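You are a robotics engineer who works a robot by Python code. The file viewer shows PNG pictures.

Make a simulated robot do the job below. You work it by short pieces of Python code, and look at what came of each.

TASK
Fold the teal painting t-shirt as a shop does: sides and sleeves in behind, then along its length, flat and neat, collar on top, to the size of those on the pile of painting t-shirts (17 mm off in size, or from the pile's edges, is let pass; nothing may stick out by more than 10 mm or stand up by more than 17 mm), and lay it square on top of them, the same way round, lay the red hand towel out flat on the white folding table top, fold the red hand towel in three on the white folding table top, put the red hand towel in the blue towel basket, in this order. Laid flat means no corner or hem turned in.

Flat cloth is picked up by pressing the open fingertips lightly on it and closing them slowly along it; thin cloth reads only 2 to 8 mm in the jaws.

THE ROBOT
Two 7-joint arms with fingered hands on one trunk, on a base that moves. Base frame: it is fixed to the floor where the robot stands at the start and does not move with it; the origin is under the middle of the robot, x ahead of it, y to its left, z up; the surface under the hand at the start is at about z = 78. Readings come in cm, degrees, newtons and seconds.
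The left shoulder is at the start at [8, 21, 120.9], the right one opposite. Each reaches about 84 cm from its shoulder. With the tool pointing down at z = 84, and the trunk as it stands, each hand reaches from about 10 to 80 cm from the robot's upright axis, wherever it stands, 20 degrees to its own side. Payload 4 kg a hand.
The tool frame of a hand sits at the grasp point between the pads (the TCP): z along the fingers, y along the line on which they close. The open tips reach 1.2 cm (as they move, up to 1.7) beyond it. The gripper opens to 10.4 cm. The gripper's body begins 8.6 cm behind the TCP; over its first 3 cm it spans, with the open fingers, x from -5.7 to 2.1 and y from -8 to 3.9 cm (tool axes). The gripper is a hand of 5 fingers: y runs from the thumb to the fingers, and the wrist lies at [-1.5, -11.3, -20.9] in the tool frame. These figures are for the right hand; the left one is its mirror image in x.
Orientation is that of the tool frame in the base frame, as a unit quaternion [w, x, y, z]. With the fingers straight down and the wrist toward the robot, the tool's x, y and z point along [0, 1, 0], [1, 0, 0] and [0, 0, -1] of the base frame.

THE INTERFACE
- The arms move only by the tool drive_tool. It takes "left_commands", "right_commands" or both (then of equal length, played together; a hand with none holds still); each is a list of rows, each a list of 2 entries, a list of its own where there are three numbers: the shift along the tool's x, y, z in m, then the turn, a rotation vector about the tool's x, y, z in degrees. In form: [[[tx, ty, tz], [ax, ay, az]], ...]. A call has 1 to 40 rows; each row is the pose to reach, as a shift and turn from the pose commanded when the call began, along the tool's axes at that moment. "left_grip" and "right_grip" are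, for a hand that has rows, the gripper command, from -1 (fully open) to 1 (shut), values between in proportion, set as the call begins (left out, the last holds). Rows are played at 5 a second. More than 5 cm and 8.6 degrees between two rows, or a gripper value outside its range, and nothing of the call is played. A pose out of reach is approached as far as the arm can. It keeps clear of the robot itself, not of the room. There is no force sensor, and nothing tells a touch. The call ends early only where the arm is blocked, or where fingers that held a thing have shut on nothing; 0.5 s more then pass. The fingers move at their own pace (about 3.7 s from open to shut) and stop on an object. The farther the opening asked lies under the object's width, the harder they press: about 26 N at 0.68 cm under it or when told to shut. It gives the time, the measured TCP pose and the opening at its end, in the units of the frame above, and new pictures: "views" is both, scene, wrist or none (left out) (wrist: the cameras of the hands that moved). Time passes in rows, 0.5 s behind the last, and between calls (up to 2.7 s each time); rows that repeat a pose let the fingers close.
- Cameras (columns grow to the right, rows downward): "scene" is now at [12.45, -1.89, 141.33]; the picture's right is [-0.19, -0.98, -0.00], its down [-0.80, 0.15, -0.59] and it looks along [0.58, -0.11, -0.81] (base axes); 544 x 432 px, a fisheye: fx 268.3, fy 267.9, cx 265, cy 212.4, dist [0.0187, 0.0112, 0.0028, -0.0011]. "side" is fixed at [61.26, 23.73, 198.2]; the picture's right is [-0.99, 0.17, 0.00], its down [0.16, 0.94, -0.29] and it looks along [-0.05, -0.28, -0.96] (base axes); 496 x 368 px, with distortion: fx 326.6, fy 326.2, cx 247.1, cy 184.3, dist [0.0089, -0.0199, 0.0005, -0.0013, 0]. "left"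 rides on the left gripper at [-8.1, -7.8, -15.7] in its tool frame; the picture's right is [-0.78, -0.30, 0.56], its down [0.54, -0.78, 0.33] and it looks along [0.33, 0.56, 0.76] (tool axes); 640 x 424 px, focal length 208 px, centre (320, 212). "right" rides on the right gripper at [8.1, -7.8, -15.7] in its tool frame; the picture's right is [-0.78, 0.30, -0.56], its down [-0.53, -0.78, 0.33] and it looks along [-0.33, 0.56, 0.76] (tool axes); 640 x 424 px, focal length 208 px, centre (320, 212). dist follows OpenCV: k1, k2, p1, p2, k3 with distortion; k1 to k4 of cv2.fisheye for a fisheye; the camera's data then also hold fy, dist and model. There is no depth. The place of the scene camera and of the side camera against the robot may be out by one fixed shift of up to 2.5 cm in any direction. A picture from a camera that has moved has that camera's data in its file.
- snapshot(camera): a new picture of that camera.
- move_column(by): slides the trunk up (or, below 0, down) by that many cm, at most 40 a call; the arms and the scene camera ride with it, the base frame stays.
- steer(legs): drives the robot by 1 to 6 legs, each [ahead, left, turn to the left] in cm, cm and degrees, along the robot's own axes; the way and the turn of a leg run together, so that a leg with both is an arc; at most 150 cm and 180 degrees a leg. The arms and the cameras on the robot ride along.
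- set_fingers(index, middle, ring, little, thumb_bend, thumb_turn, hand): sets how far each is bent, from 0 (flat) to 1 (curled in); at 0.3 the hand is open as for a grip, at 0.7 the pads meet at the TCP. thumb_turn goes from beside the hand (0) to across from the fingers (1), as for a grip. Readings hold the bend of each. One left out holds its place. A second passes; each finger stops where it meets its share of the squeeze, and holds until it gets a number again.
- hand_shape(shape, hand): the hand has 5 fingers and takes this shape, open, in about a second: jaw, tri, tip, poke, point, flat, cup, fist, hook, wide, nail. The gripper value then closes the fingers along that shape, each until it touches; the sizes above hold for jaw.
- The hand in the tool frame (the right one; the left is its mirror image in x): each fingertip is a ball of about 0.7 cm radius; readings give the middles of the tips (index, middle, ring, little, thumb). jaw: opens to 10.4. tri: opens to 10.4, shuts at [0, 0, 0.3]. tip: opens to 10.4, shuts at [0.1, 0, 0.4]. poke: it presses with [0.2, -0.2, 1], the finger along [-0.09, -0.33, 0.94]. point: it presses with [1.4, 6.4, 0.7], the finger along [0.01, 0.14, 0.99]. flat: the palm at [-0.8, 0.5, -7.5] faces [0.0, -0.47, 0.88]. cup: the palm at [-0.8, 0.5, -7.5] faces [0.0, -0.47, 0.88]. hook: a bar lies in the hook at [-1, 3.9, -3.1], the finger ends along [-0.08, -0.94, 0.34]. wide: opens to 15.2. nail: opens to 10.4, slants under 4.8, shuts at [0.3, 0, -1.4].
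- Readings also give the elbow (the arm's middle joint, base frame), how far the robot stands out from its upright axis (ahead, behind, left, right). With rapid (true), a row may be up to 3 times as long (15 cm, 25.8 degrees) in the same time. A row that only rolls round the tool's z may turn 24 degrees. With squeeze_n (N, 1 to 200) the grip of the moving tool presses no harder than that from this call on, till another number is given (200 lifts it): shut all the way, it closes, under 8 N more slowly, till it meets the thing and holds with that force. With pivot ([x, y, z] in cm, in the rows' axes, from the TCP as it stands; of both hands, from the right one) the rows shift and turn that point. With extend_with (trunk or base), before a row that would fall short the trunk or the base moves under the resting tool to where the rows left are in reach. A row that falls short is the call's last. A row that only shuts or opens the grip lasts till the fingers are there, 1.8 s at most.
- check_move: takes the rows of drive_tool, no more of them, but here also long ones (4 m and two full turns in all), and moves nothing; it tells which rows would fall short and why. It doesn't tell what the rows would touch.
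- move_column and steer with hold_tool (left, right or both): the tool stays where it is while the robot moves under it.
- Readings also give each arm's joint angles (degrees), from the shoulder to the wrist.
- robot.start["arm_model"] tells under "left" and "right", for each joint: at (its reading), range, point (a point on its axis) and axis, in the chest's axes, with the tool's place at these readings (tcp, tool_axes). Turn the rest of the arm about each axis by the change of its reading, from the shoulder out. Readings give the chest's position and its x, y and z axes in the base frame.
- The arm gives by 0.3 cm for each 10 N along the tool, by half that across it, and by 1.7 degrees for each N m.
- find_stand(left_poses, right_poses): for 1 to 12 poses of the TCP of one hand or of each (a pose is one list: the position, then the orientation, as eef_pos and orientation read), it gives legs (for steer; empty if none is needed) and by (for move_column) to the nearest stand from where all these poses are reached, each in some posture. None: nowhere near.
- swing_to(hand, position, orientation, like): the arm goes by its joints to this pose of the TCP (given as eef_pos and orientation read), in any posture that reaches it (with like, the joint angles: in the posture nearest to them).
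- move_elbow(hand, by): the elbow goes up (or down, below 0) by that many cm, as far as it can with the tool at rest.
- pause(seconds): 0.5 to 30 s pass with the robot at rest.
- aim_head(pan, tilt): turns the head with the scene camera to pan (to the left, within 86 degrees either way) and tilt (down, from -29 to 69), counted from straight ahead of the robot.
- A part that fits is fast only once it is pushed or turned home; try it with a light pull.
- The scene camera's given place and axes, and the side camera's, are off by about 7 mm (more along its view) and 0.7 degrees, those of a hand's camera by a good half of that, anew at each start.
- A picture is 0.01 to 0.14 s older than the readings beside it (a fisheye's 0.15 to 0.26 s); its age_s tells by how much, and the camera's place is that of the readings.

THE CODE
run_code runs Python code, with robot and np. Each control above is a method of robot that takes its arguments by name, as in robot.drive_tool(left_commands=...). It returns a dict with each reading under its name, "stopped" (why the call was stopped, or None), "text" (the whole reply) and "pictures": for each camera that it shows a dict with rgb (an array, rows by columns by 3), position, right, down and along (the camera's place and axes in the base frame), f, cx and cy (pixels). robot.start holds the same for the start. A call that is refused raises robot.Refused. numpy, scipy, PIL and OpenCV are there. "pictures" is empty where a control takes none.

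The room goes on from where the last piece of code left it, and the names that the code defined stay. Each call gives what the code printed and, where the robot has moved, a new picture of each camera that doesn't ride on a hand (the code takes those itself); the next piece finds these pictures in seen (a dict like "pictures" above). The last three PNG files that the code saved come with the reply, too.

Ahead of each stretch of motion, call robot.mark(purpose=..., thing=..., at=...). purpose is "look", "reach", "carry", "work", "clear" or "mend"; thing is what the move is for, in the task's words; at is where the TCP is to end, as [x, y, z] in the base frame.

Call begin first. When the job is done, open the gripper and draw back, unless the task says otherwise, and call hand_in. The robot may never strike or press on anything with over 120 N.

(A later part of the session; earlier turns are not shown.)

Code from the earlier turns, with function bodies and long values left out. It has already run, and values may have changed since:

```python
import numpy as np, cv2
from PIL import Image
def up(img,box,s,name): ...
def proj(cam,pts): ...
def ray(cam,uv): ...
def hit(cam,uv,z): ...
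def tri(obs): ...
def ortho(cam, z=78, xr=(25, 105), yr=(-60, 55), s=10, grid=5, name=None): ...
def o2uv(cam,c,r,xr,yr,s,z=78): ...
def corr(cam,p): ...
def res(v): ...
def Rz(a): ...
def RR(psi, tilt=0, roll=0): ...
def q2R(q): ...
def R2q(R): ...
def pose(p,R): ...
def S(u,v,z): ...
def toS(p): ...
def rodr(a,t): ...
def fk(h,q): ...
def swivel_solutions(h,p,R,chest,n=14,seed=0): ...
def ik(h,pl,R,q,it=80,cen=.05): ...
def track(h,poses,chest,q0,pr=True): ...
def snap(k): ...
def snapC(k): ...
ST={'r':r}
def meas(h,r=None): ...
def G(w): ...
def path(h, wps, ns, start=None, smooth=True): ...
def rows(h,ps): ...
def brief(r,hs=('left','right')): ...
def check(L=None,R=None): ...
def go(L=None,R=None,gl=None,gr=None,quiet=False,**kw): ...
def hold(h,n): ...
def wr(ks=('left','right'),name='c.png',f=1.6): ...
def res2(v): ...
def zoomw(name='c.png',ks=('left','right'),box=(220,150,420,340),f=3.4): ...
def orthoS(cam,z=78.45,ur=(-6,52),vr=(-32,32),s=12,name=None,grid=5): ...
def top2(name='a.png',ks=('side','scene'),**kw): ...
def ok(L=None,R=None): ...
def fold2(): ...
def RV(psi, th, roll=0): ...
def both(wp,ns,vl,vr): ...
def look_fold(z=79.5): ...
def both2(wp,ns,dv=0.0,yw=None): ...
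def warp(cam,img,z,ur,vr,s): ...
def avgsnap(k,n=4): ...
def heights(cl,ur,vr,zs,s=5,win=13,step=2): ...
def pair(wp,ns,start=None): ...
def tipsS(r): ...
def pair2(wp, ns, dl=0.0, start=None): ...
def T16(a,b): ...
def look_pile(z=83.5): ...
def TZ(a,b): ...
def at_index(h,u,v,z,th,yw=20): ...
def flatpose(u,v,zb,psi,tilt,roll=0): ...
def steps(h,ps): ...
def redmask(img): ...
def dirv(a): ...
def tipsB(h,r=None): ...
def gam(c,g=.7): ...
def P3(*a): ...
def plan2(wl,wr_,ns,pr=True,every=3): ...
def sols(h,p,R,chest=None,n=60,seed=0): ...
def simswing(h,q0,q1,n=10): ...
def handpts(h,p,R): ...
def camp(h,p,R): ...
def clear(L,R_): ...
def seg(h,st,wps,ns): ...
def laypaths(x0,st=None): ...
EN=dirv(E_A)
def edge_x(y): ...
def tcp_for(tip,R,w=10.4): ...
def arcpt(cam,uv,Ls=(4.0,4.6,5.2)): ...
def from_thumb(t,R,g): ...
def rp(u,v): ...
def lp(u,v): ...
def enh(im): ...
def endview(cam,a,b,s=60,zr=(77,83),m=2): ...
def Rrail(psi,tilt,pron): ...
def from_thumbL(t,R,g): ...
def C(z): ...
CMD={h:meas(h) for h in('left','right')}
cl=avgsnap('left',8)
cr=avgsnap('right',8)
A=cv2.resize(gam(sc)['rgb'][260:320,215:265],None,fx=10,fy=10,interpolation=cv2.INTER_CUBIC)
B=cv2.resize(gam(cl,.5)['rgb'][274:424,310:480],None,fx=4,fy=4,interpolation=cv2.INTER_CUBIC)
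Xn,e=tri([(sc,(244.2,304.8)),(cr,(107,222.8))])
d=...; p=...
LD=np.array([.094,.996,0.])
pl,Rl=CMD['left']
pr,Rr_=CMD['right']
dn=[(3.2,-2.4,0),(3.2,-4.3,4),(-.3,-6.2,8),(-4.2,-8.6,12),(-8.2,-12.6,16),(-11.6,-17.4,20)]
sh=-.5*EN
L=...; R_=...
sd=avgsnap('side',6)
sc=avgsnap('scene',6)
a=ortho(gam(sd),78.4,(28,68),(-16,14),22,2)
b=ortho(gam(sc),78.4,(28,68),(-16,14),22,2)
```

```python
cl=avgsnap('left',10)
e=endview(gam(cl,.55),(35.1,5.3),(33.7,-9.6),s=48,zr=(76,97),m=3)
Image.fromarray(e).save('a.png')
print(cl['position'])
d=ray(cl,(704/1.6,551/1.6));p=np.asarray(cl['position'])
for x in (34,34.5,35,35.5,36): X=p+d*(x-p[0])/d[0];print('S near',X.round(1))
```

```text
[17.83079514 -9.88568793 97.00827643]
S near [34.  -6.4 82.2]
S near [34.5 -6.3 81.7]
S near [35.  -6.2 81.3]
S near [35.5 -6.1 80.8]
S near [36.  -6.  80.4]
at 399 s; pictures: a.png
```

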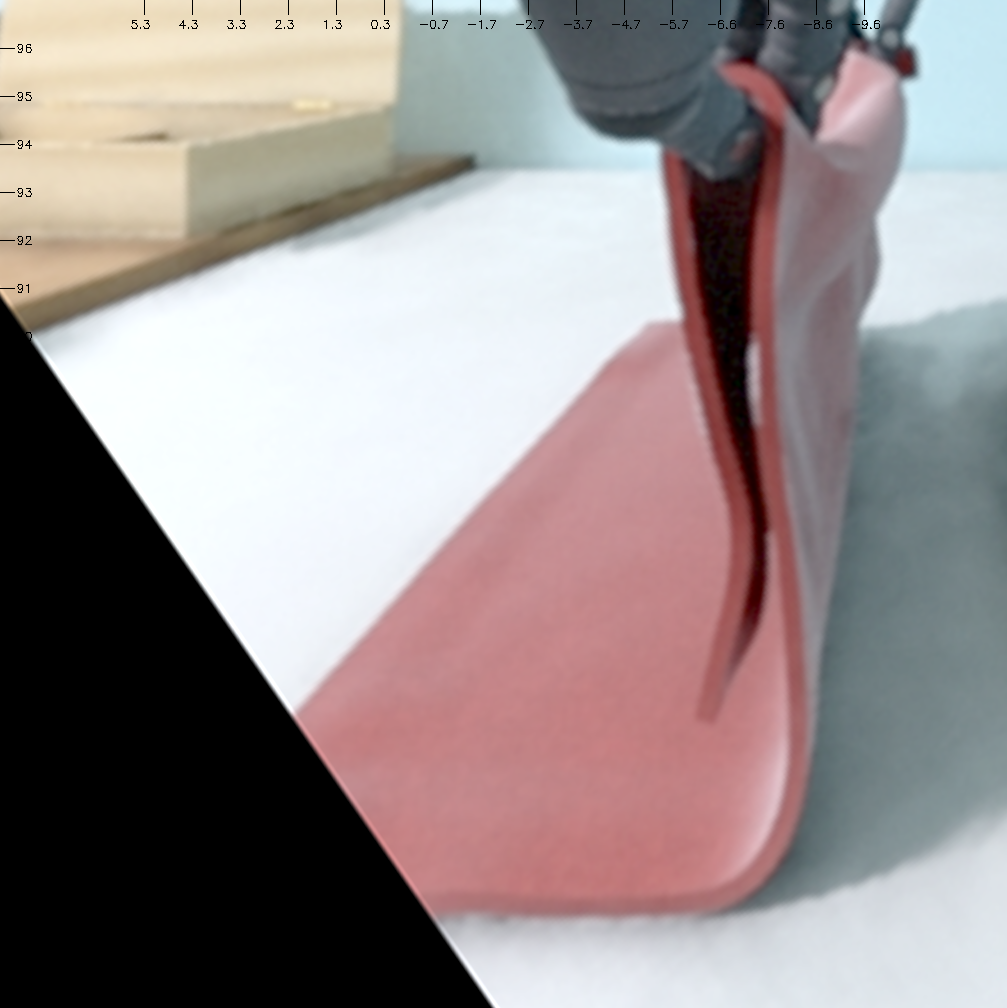

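```python
robot.mark(purpose='work',thing='red hand towel (lay the top third over, flap inside)',at=[57.6,2.1,81])
r=robot.move_column(by=-13,hold_tool='both');ST['r']=r;CMD={h:meas(h) for h in('left','right')};brief(r)
ch=np.array(ST['r']['chest position'])
pl,Rl=CMD['left'];pr,Rr_=CMD['right']
TL=np.array([0,-.84,.2]);th0=pl+Rl@TL;print(th0)
def lp_(a,z,pn,psi=-20):
    R=Rrail(psi,44,pn);return (th0+LD*a+[0,0,z]-R@TL,R)
wl=[lp_(-1.6,-1.5,-10),lp_(-.8,-2.5,-24),lp_(2.9,-3.4,-38),lp_(7.2,-5.3,-50,-18),lp_(10.8,-8.4,-58,-16),lp_(12.2,-11.0,-62,-15)]
wr_=[(pr+LD*a+[0,0,z],RR(84,t)) for a,z,t in ((-1.8,-1.6,0),(-1,-2.4,0),(2.6,-3.25,2),(6.7,-5.4,6),(10,-8.8,11),(11.1,-12.1,15))]
L,R_=plan2(wl,wr_,[4,2,3,3,3,3],every=3)
clear(L,R_)
p,R=L[-1];print([np.round(p+R@np.array(t),1) for t in ST['r']['left_fingertips']],(p+R@[5.8,1,-8]).round(1))
```

```text
t 401.3 stopped None chest z 126.9
  left [36.61 -7.09 94.26] dev [0. 0. 0.] [0. 0. 0.] w 0.0 bend [0.69, 0.71, 0.72, 0.72, 0.71, 1.0] q [  22  -29  -71   98   76   29 -121] el [-6.1, 22.0, 100.9]
    tips z [93.93 94.48 95.2  96.59 93.5 ] y [0.26, 0.03, -0.03, 0.21, -0.84]
  right [56.64 -8.83 93.38] dev [0. 0. 0.] [0. 0. 0.] w 0.0 bend [0.69, 0.7, 0.72, 0.72, 0.68, 1.0] q [ 30  54 -52  61  75 -84 -68] el [28.5, -29.0, 108.4]
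    tips z [92.89 92.92 93.39 94.55 93.13] y [0.6, 0.63, -0.04, 0.2, -1.07]
[36.26907214 -6.68944995 93.57521693]
(np.float64(1.74), np.float64(7.43)) (np.float64(1.69), np.float64(1.67)) (True, 'every row is in reach')
sep [20.1 20.  20.  20.  20.  20.  20.  20.  19.9 19.9 19.9 20.  20.  20.
 20.  20.  20.  20.1]
l [37. -8. 93.] err 0.0 [ 20 -25 -68  96  80  28 -98] elbow [ -5.  23. 100.] margin 40@2
l [37. -7. 92.] err 0.0 [  6 -22 -54  96  77  24 -67] elbow [-4. 26. 99.] margin 44@2
l [37. -4. 91.] err 0.0 [-13 -22 -31  97  65  19 -35] elbow [ -4.  30. 100.] margin 43@2
l [38.  1. 89.] err 0.0 [-33 -24 -10  94  52  23  -1] elbow [ -3.  34. 100.] margin 41@2
l [38.  5. 86.] err 0.0 [-42 -25   0  87  40  30  23] elbow [ -2.  36. 101.] margin 40@2
l [38.  6. 83.] err 0.0 [-43 -24   2  79  33  34  36] elbow [ -2.  35. 100.] margin 41@2
r [ 56. -11.  92.] err 0.0 [ 35  59 -66  58  87 -78 -71] elbow [ 28. -32. 111.] margin 36@6
r [ 57. -10.  91.] err 0.0 [ 34  59 -68  57  87 -76 -71] elbow [ 29. -32. 111.] margin 38@6
r [57. -6. 90.] err 0.0 [ 29  57 -65  55  86 -74 -71] elbow [ 29. -30. 110.] margin 41@6
r [57. -2. 88.] err 0.0 [ 23  53 -59  51  84 -71 -74] elbow [ 29. -27. 108.] margin 44@6
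r [58.  1. 85.] err 0.0 [ 16  48 -49  42  84 -68 -82] elbow [ 29. -23. 106.] margin 40@4
r [58.  2. 81.] err 0.0 [  9  46 -38  32  83 -67 -93] elbow [ 29. -21. 105.] margin 30@4
camL-handR [37.9 37.6 37.2 36.9 36.5 36.2 36.  35.7 35.5 35.4 35.3 35.2 35.2 35.2
 35.2 35.2 35.3 35.3]
camR-handL [18.1 18.1 18.2 18.3 18.5 18.7 18.9 19.  19.1 19.2 19.2 19.3 19.5 19.6
 19.7 19.8 19.8 19.9]
[array([38.4,  5.4, 83.5]), array([38.4,  6.3, 81.6]), array([38.3,  7.2, 80.4]), array([38.1,  8.9, 79.7]), array([37.5,  5.4, 82.5])] [35.5 15.3 80.8]
at 402 s; pictures: scene, side
```

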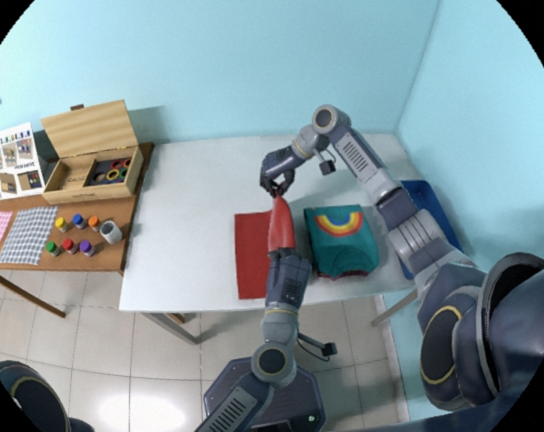

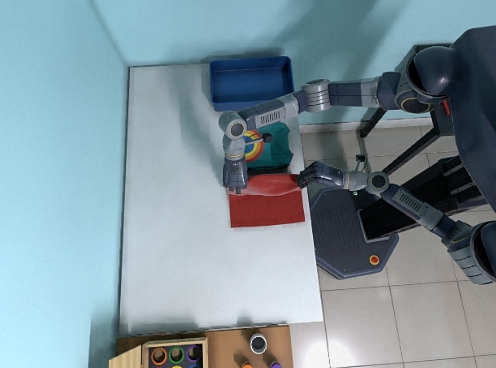

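```python
if ok(L,R_)[0]: r=go(L[:9],R_[:9])
cl=avgsnap('left',8);cr=avgsnap('right',4);sd=avgsnap('side',6);sc=avgsnap('scene',6)
e=endview(gam(cl,.55),(35.1,5.3),(33.7,-9.6),s=48,zr=(76,95),m=3)
Image.fromarray(e).save('a.png')
a=ortho(gam(sd),78.4,(28,68),(-16,14),22,2);b=ortho(gam(sc),78.4,(28,68),(-16,14),22,2)
Image.fromarray(np.hstack([a,b])).save('b.png')
cs=wr()
```

```text
t 404.0 stopped None chest z 126.94
  left [37.13 -3.51 90.77] dev [-0.    0.03  0.02] [ 0.4  0.2 -0.3] w 0.0 bend [0.69, 0.71, 0.72, 0.72, 0.71, 1.0] q [-12 -23 -32  98  65  18 -36] el [-4.4, 29.7, 100.0]
    tips z [91.1  89.74 89.02 88.97 90.21] y [0.26, 0.03, -0.03, 0.21, -0.74]
  right [56.85 -6.26 90.07] dev [-0.03 -0.02 -0.06] [-0.1 -0.1  0.3] w 0.0 bend [0.69, 0.7, 0.72, 0.72, 0.68, 1.0] q [ 26  51 -51  57  74 -80 -71] el [28.4, -27.2, 107.2]
    tips z [89.6  89.62 90.08 91.24 89.78] y [0.6, 0.63, -0.04, 0.2, -1.07]
at 405 s; pictures: scene, side, a.png, b.png, c.png
```

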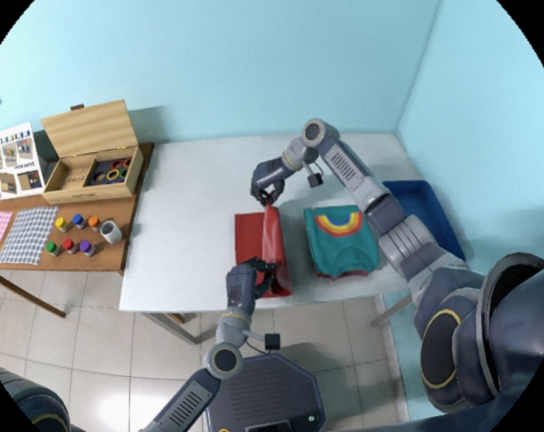

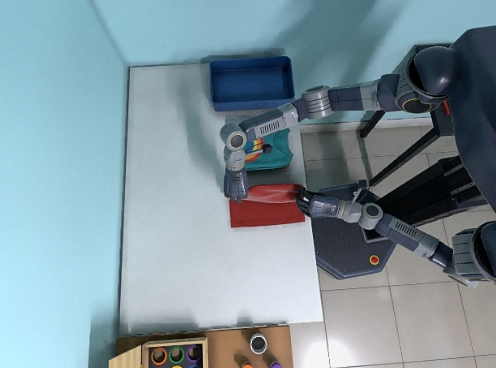

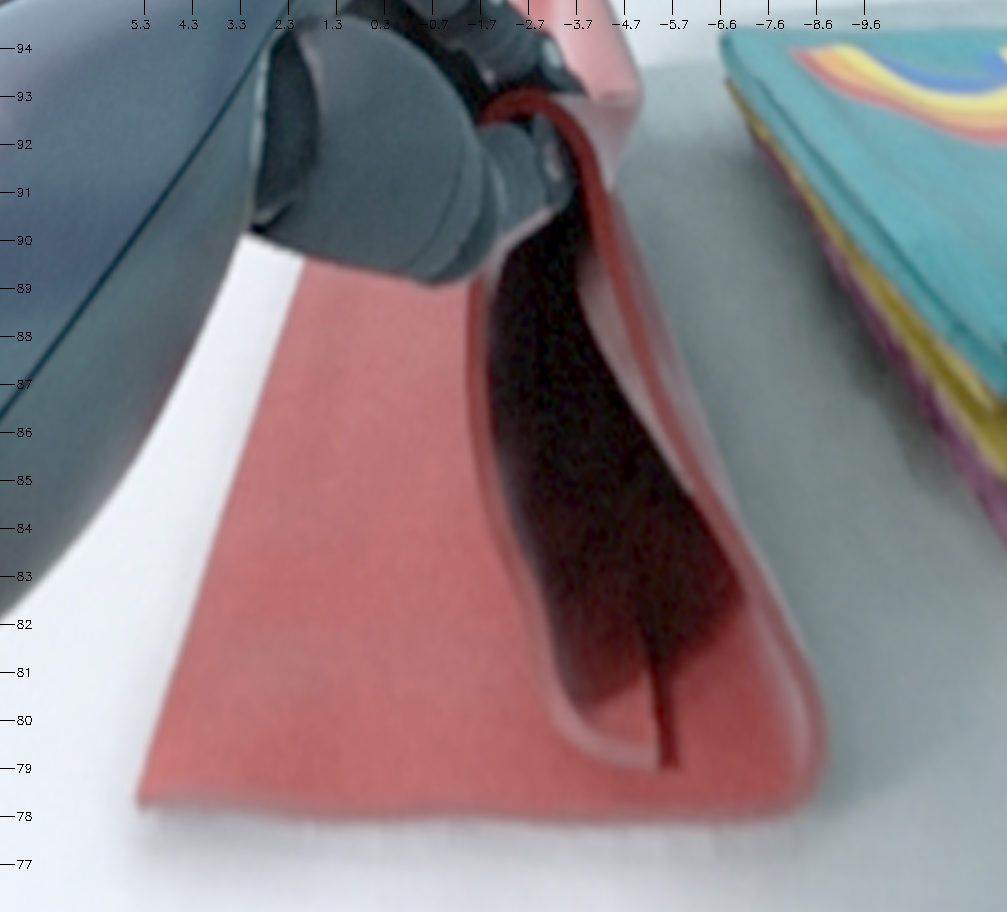

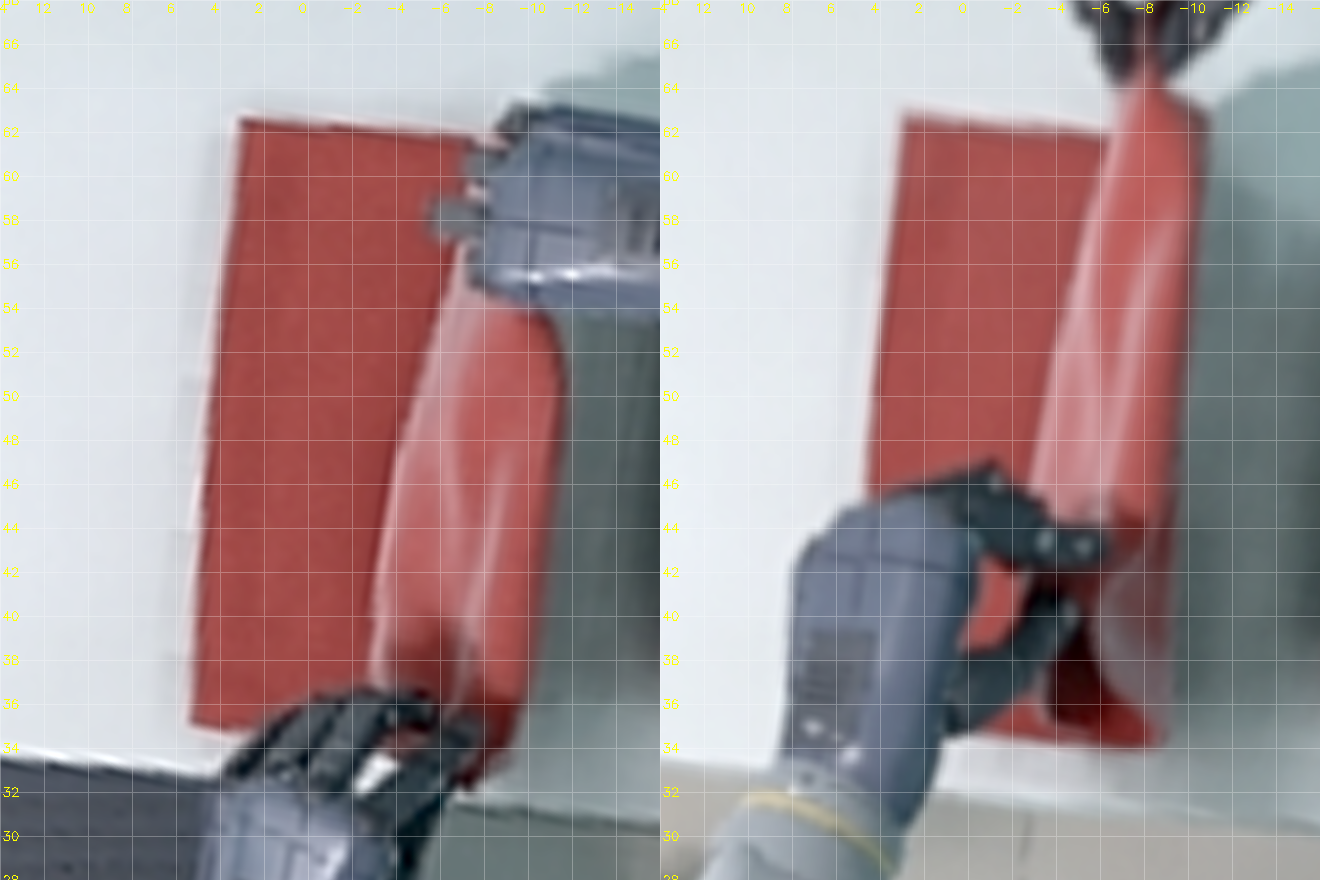

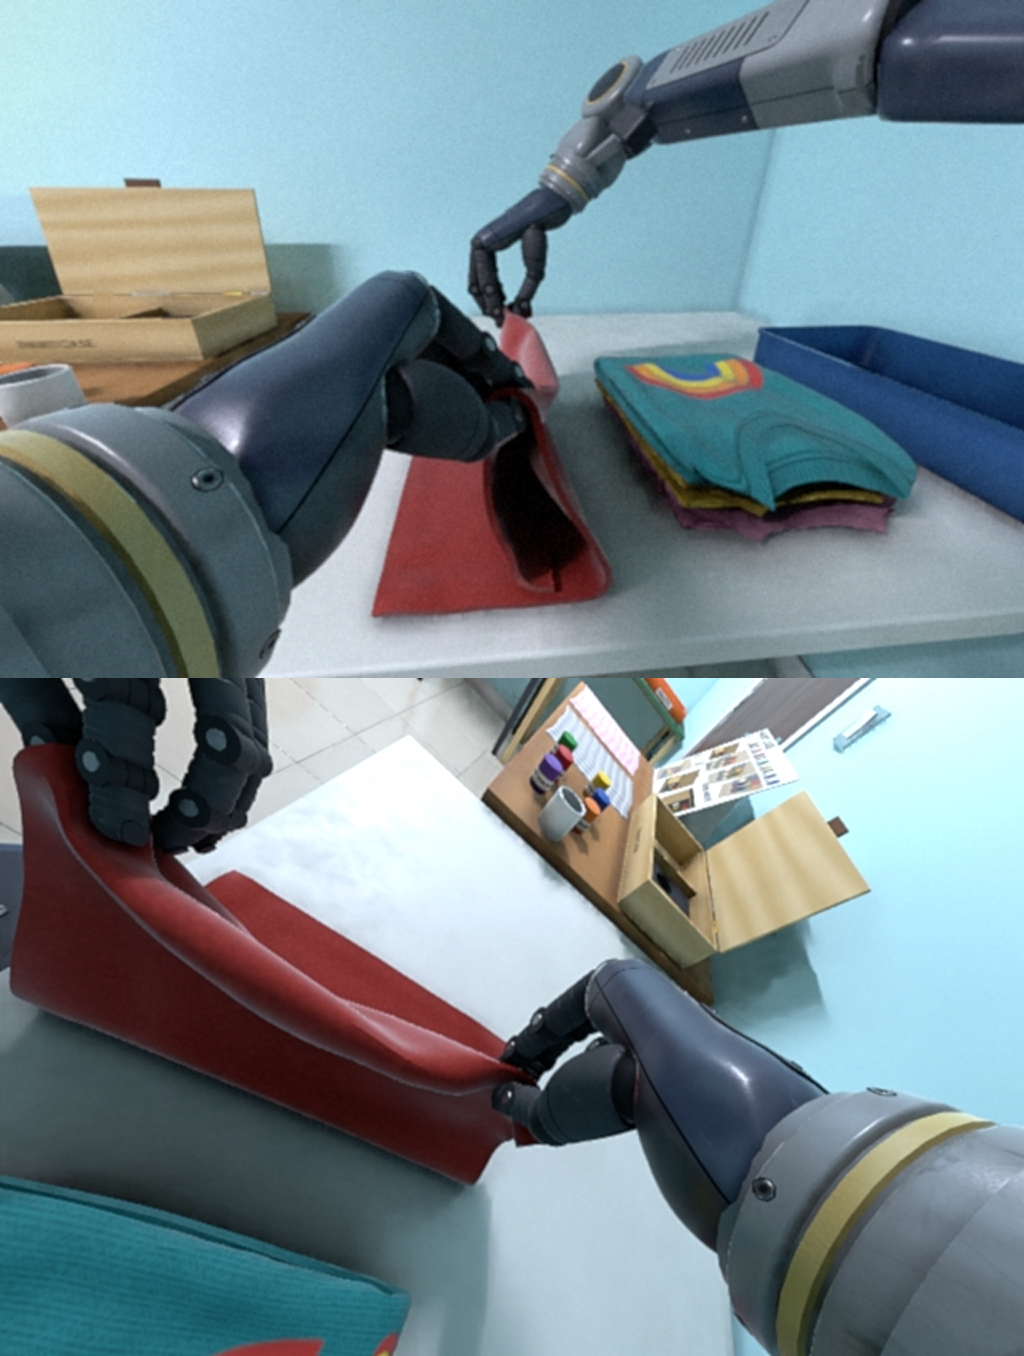

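```python
cl=avgsnap('left',16)
im=np.clip(cl['rgb'].astype(float)/255,0,1)**.35*255
A=cv2.resize(im.astype(np.uint8)[260:385,285:395],None,fx=8,fy=8,interpolation=cv2.INTER_CUBIC)
c2=dict(cl);c2['rgb']=im.astype(np.uint8)
B=ortho(c2,78.8,(32,57),(-12,0),40,1)
Image.fromarray(np.hstack([A,B])).save('a.png');print(cl['position'])
cr=avgsnap('right',4)
for uv in ((12/1.6,(995-678)/1.6),(240/1.6,(1092-678)/1.6),(474/1.6,(1184-678)/1.6)): print(hit(cr,uv,79.2).round(1))
```

```text
[ 20.76701774  -0.51965282 100.28755506]
[33.2 -8.6 79.2]
[44.2 -9.6 79.2]
[ 61.7 -10.6  79.2]
at 405 s; pictures: a.png
```

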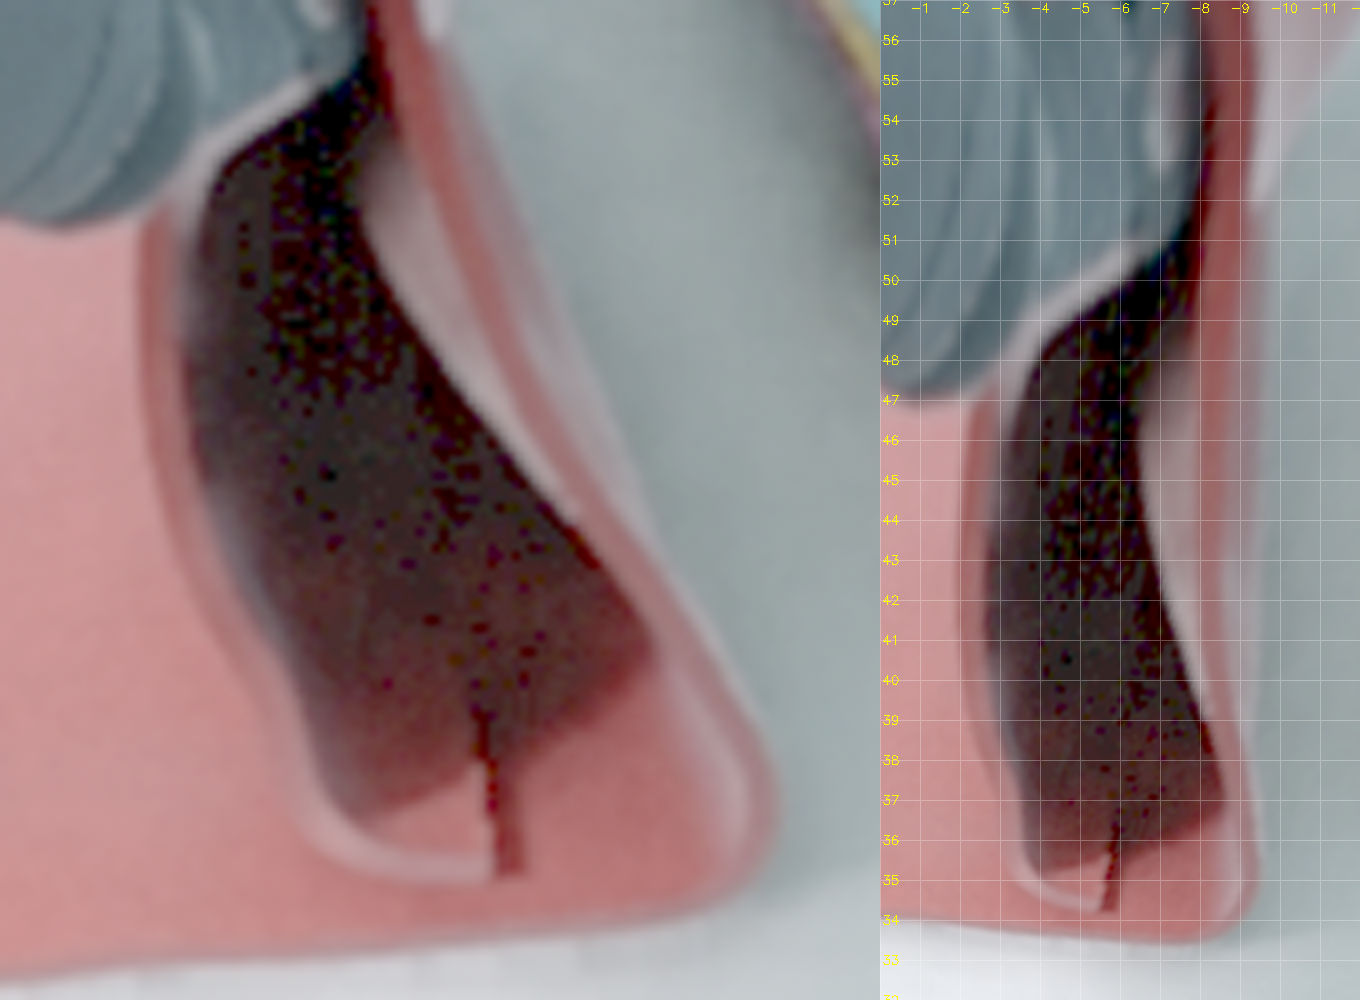

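```python
wl=[lp_(-.8,-1.2,-28),lp_(-3.3,-1.5,-22),lp_(-2.7,-2.7,-25),lp_(1.2,-3.7,-38)]
wr_=[(pr+LD*a+[0,0,z],RR(84,t)) for a,z,t in ((-.7,-1.9,1),(-2.2,-1.6,0),(-1.5,-2.4,0),(2.1,-3.35,2))]
L,R_=plan2(wl,wr_,[3,3,2,3],every=0)
if ok(L,R_)[0]: r=go(L,R_)
cl=avgsnap('left',12);cr=avgsnap('right',4)
e=endview(gam(cl,.45),(35.1,5.3),(33.7,-9.6),s=48,zr=(76,95),m=3)
Image.fromarray(e).save('a.png')
B=ortho(gam(cl,.35),78.8,(32,57),(-12,7),40,1,'b.png')
cs=wr()
```

```text
(np.float64(1.83), np.float64(4.33)) (np.float64(1.6), np.float64(0.67)) (True, 'every row is in reach')
sep [20.  20.  20.  20.  20.  20.  20.  20.  20.  19.9 19.9]
t 408.0 stopped None chest z 126.82
  left [36.93 -5.21 90.4 ] dev [-0.04  0.02 -0.05] [0.2 0.2 0.2] w 0.0 bend [0.69, 0.71, 0.72, 0.72, 0.71, 1.0] q [ -7 -22 -38  95  65  20 -37] el [-3.9, 28.7, 99.5]
    tips z [90.73 89.37 88.65 88.59 89.84] y [0.26, 0.03, -0.03, 0.21, -0.74]
  right [56.82 -6.81 89.96] dev [-0.02 -0.07 -0.07] [-0.3  0.   0. ] w 0.0 bend [0.69, 0.7, 0.72, 0.72, 0.68, 1.0] q [ 27  52 -52  57  74 -80 -71] el [28.3, -27.6, 107.2]
    tips z [89.49 89.51 89.96 91.12 89.68] y [0.6, 0.63, -0.04, 0.2, -1.07]
at 409 s; pictures: scene, side, a.png, b.png, c.png
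```

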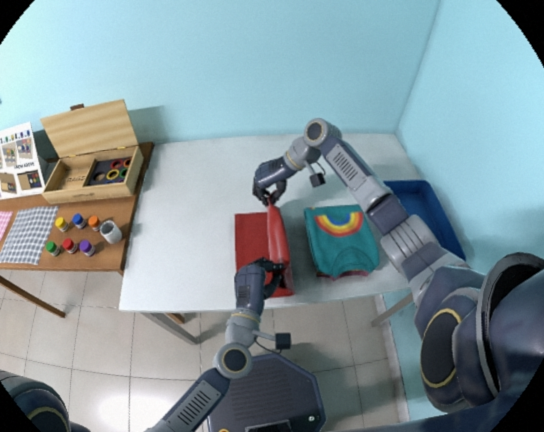

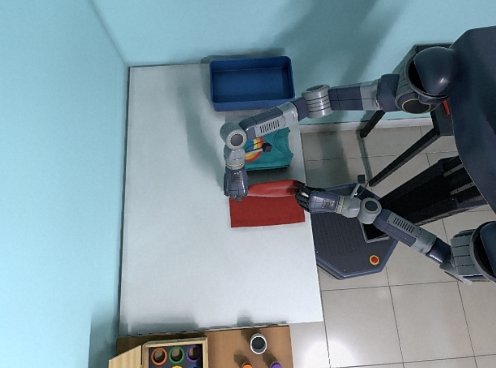

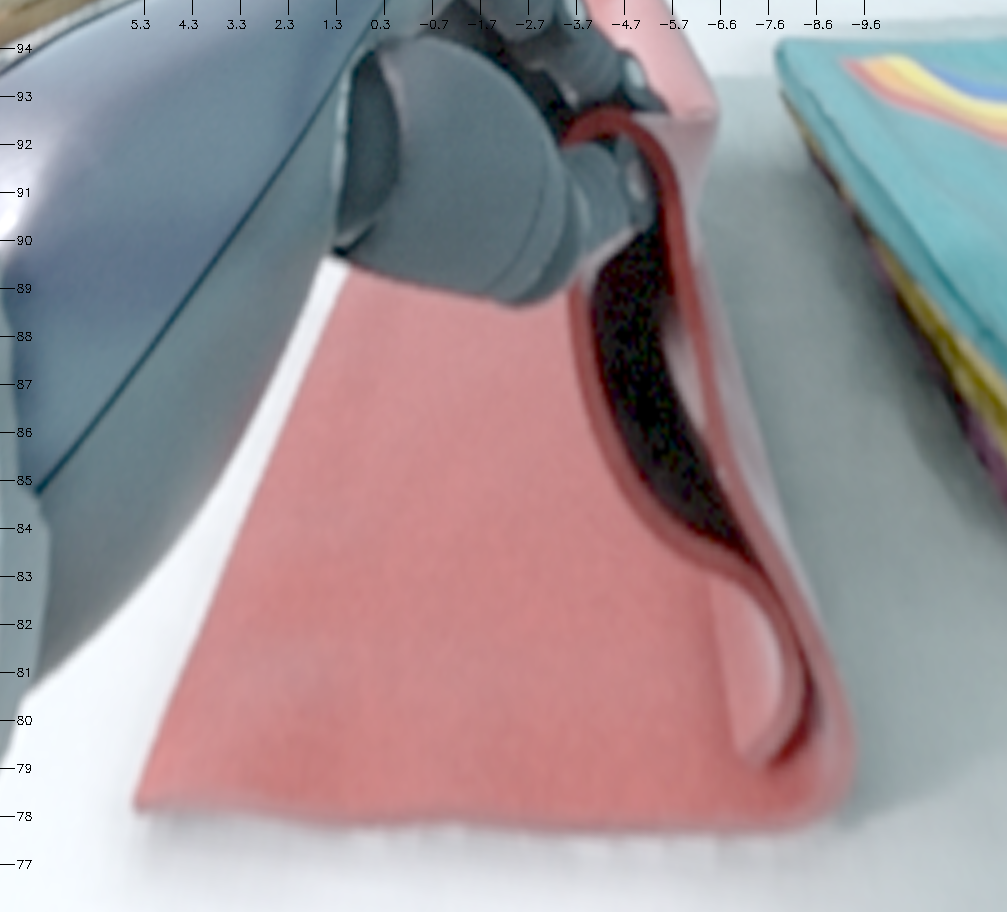

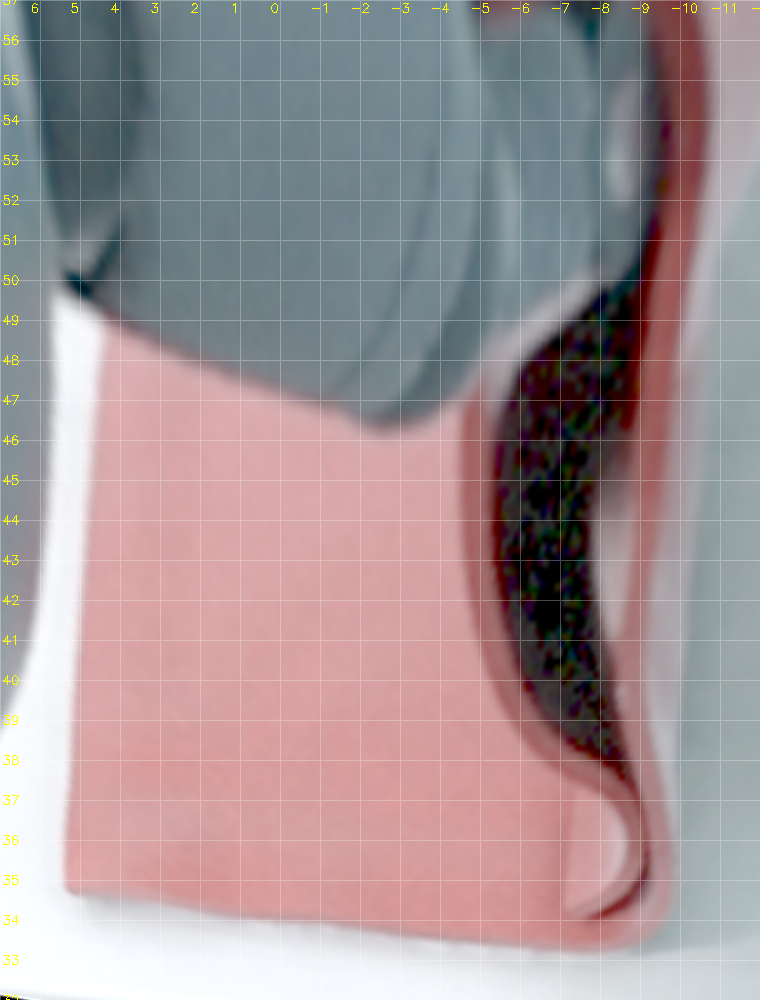

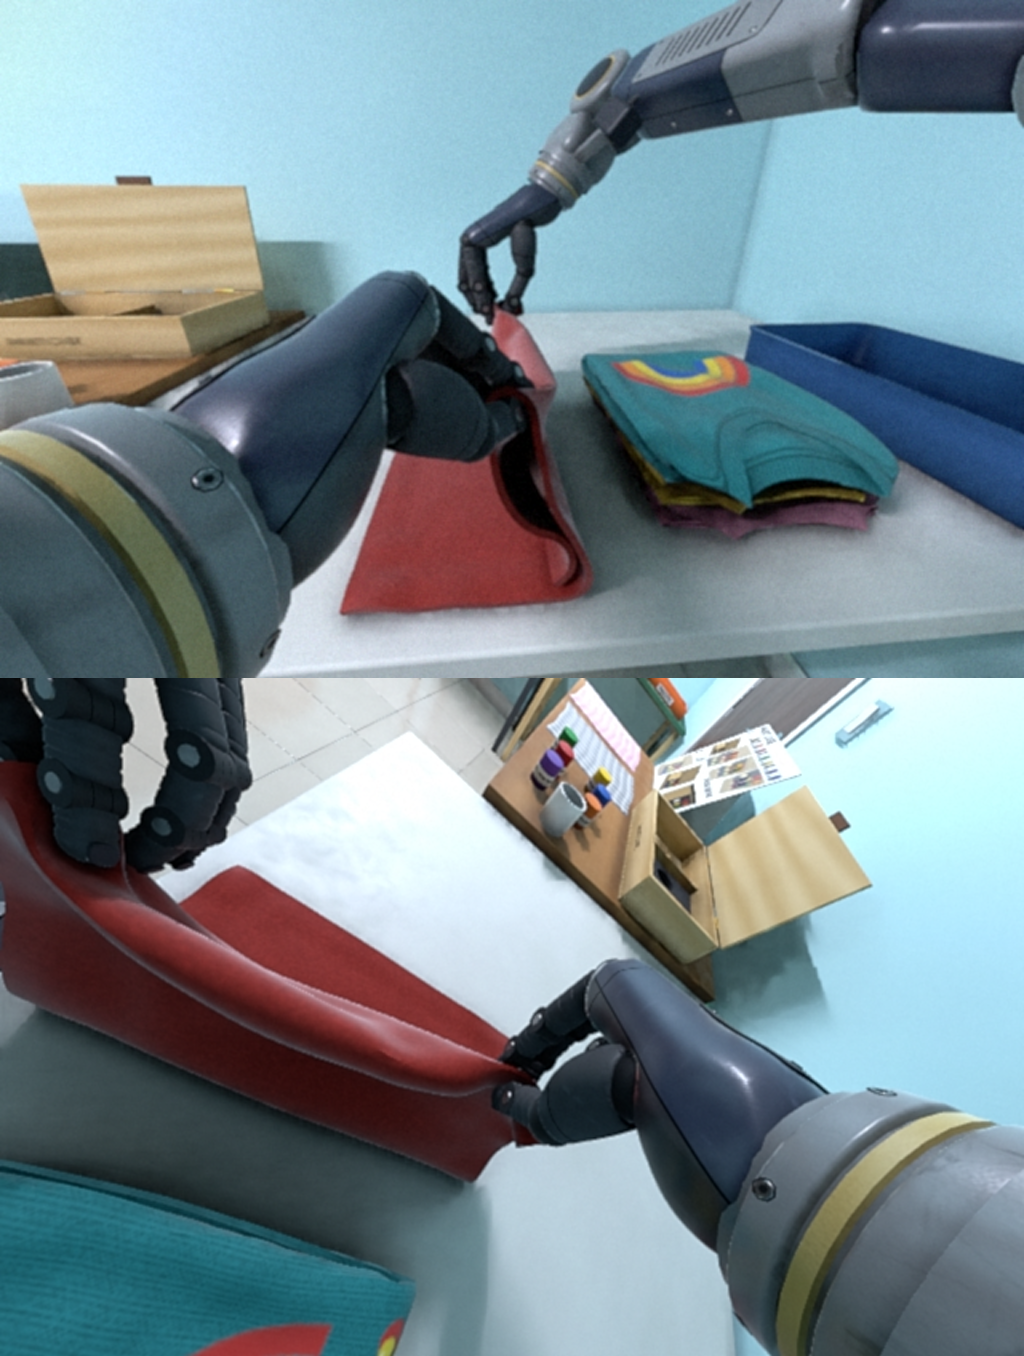

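```python
wl=[lp_(4.7,-3.8,-44,-19)]
wr_=[(pr+LD*a+[0,0,z],RR(84,t)) for a,z,t in ((5.1,-3.6,4),)]
L,R_=plan2(wl,wr_,[3],every=0)
if ok(L,R_)[0]: r=go(L,R_)
cl=avgsnap('left',12)
e=endview(gam(cl,.45),(35.1,5.3),(33.7,-9.6),s=48,zr=(76,95),m=3)
Image.fromarray(e).save('a.png')
cs=wr()
```

```text
(np.float64(1.19), np.float64(2.03)) (np.float64(1.0), np.float64(0.67)) (True, 'every row is in reach')
sep [19.9 19.9 19.9]
t 409.6 stopped None chest z 126.82
  left [37.31 -1.58 90.24] dev [-0.01  0.1  -0.06] [-0.  -0.1 -0.1] w 0.0 bend [0.69, 0.71, 0.72, 0.72, 0.71, 1.0] q [-20 -24 -22  97  56  19 -18] el [-4.21, 31.5, 100.1]
    tips z [90.64 89.12 88.26 88.02 89.73] y [0.26, 0.03, -0.03, 0.21, -0.74]
  right [57.07 -3.74 89.69] dev [-0.05  0.01 -0.09] [-0.3 -0.   0. ] w 0.0 bend [0.69, 0.7, 0.72, 0.72, 0.68, 1.0] q [ 24  51 -51  56  75 -78 -71] el [28.8, -26.3, 106.9]
    tips z [89.24 89.26 89.69 90.85 89.29] y [0.6, 0.63, -0.04, 0.2, -0.99]
at 410 s; pictures: scene, side, a.png, c.png
```

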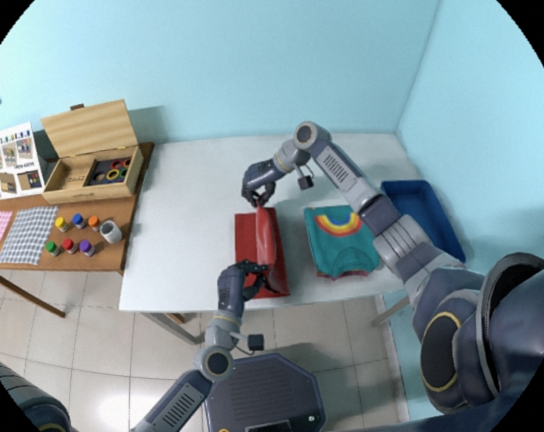

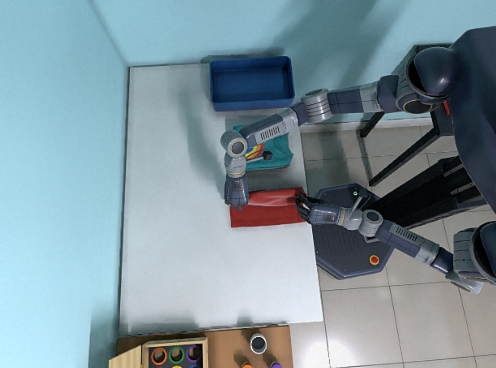

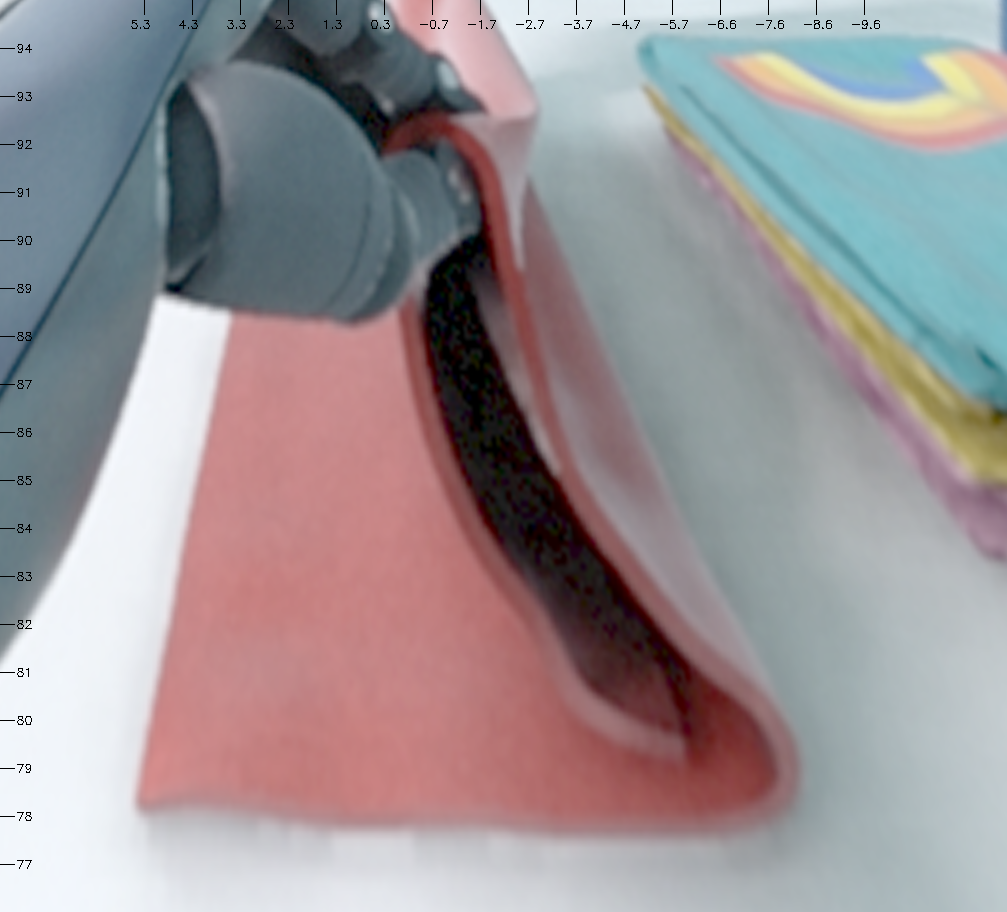

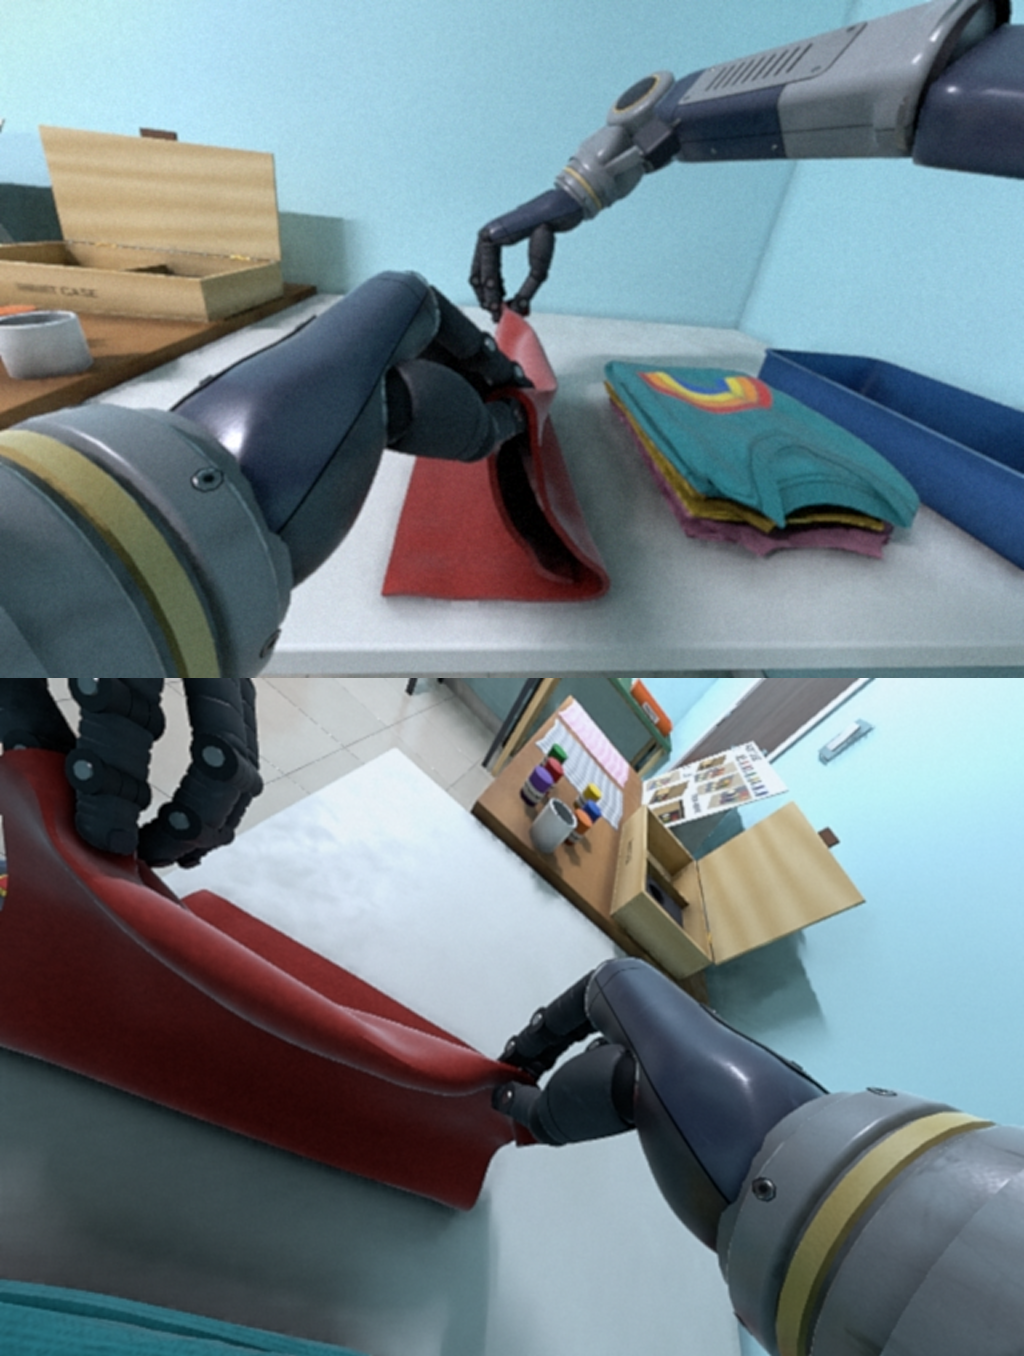

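```python
wl=[lp_(7.4,-6.4,-52,-14),lp_(9.7,-9.0,-58,-9),lp_(10.6,-11.1,-62,-5)]
wr_=[(pr+LD*a+[0,0,z],RR(84,t)) for a,z,t in ((8.0,-6.3,-2),(10.4,-9.3,-8),(11.4,-12.1,-13))]
L,R_=plan2(wl,wr_,[3,3,3],every=3)
if ok(L,R_)[0]: r=go(L,R_)
print(tipsB('left'),tipsB('right'))
cl=avgsnap('left',10);sd=avgsnap('side',6);sc=avgsnap('scene',6)
e=endview(gam(cl,.45),(35.3,8.3),(33.7,-9.6),s=52,zr=(76,87),m=2)
Image.fromarray(e).save('a.png')
a=ortho(gam(sd),79.3,(28,68),(-16,14),22,2);b=ortho(gam(sc),79.3,(28,68),(-16,14),22,2)
Image.fromarray(np.hstack([a,b])).save('b.png')
cs=wr()
```

```text
(np.float64(1.33), np.float64(3.14)) (np.float64(1.34), np.float64(2.0)) (True, 'every row is in reach')
sep [19.9 19.9 19.9 20.  20.  20.  20.  20.1 20.1]
l [38.  1. 88.] err 0.0 [-29 -24 -15  91  53  29  -1] elbow [ -3.  33. 100.] margin 42@2
l [38.  4. 85.] err 0.0 [-32 -23 -13  84  51  37  11] elbow [ -2.  34. 100.] margin 43@2
l [38.  4. 83.] err 0.0 [-31 -21 -15  77  51  44  17] elbow [-2. 33. 99.] margin 45@2
r [57. -1. 87.] err 0.0 [ 18  54 -59  50  76 -71 -67] elbow [ 31. -25. 109.] margin 43@6
r [58.  2. 84.] err 0.0 [ 10  55 -60  43  72 -68 -64] elbow [ 32. -22. 109.] margin 40@4
r [58.  3. 81.] err 0.0 [  3  56 -58  34  68 -66 -64] elbow [ 33. -19. 109.] margin 32@4
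t 412.8 stopped None chest z 126.87
  left [37.73  4.56 82.74] dev [-0.05  0.09 -0.08] [ 0.2  0.2 -0.1] w 0.0 bend [0.7, 0.71, 0.72, 0.72, 0.71, 1.0] q [-32 -21 -15  77  51  44  17] el [-2.0, 33.0, 99.6]
    tips z [83.29 81.43 80.23 79.49 82.4 ] y [0.26, 0.03, -0.03, 0.21, -0.74]
  right [57.68  2.58 81.28] dev [-0.03  0.06  0.  ] [-0.1 -0.2  0.1] w 0.0 bend [0.69, 0.7, 0.72, 0.72, 0.69, 1.0] q [  4  55 -58  37  67 -66 -63] el [32.7, -19.01, 108.9]
    tips z [80.61 80.83 81.3  82.37 81.32] y [0.53, 0.65, -0.04, 0.2, -1.11]
[[38.2  4.1 83.3]
 [38.   4.9 81.4]
 [37.8  5.9 80.2]
 [37.3  7.5 79.5]
 [37.3  4.  82.4]] [[57.2  3.  80.6]
 [58.7  3.  80.8]
 [60.5  2.3 81.3]
 [62.   2.6 82.4]
 [57.6  1.4 81.3]]
at 413 s; pictures: scene, side, a.png, b.png, c.png
```

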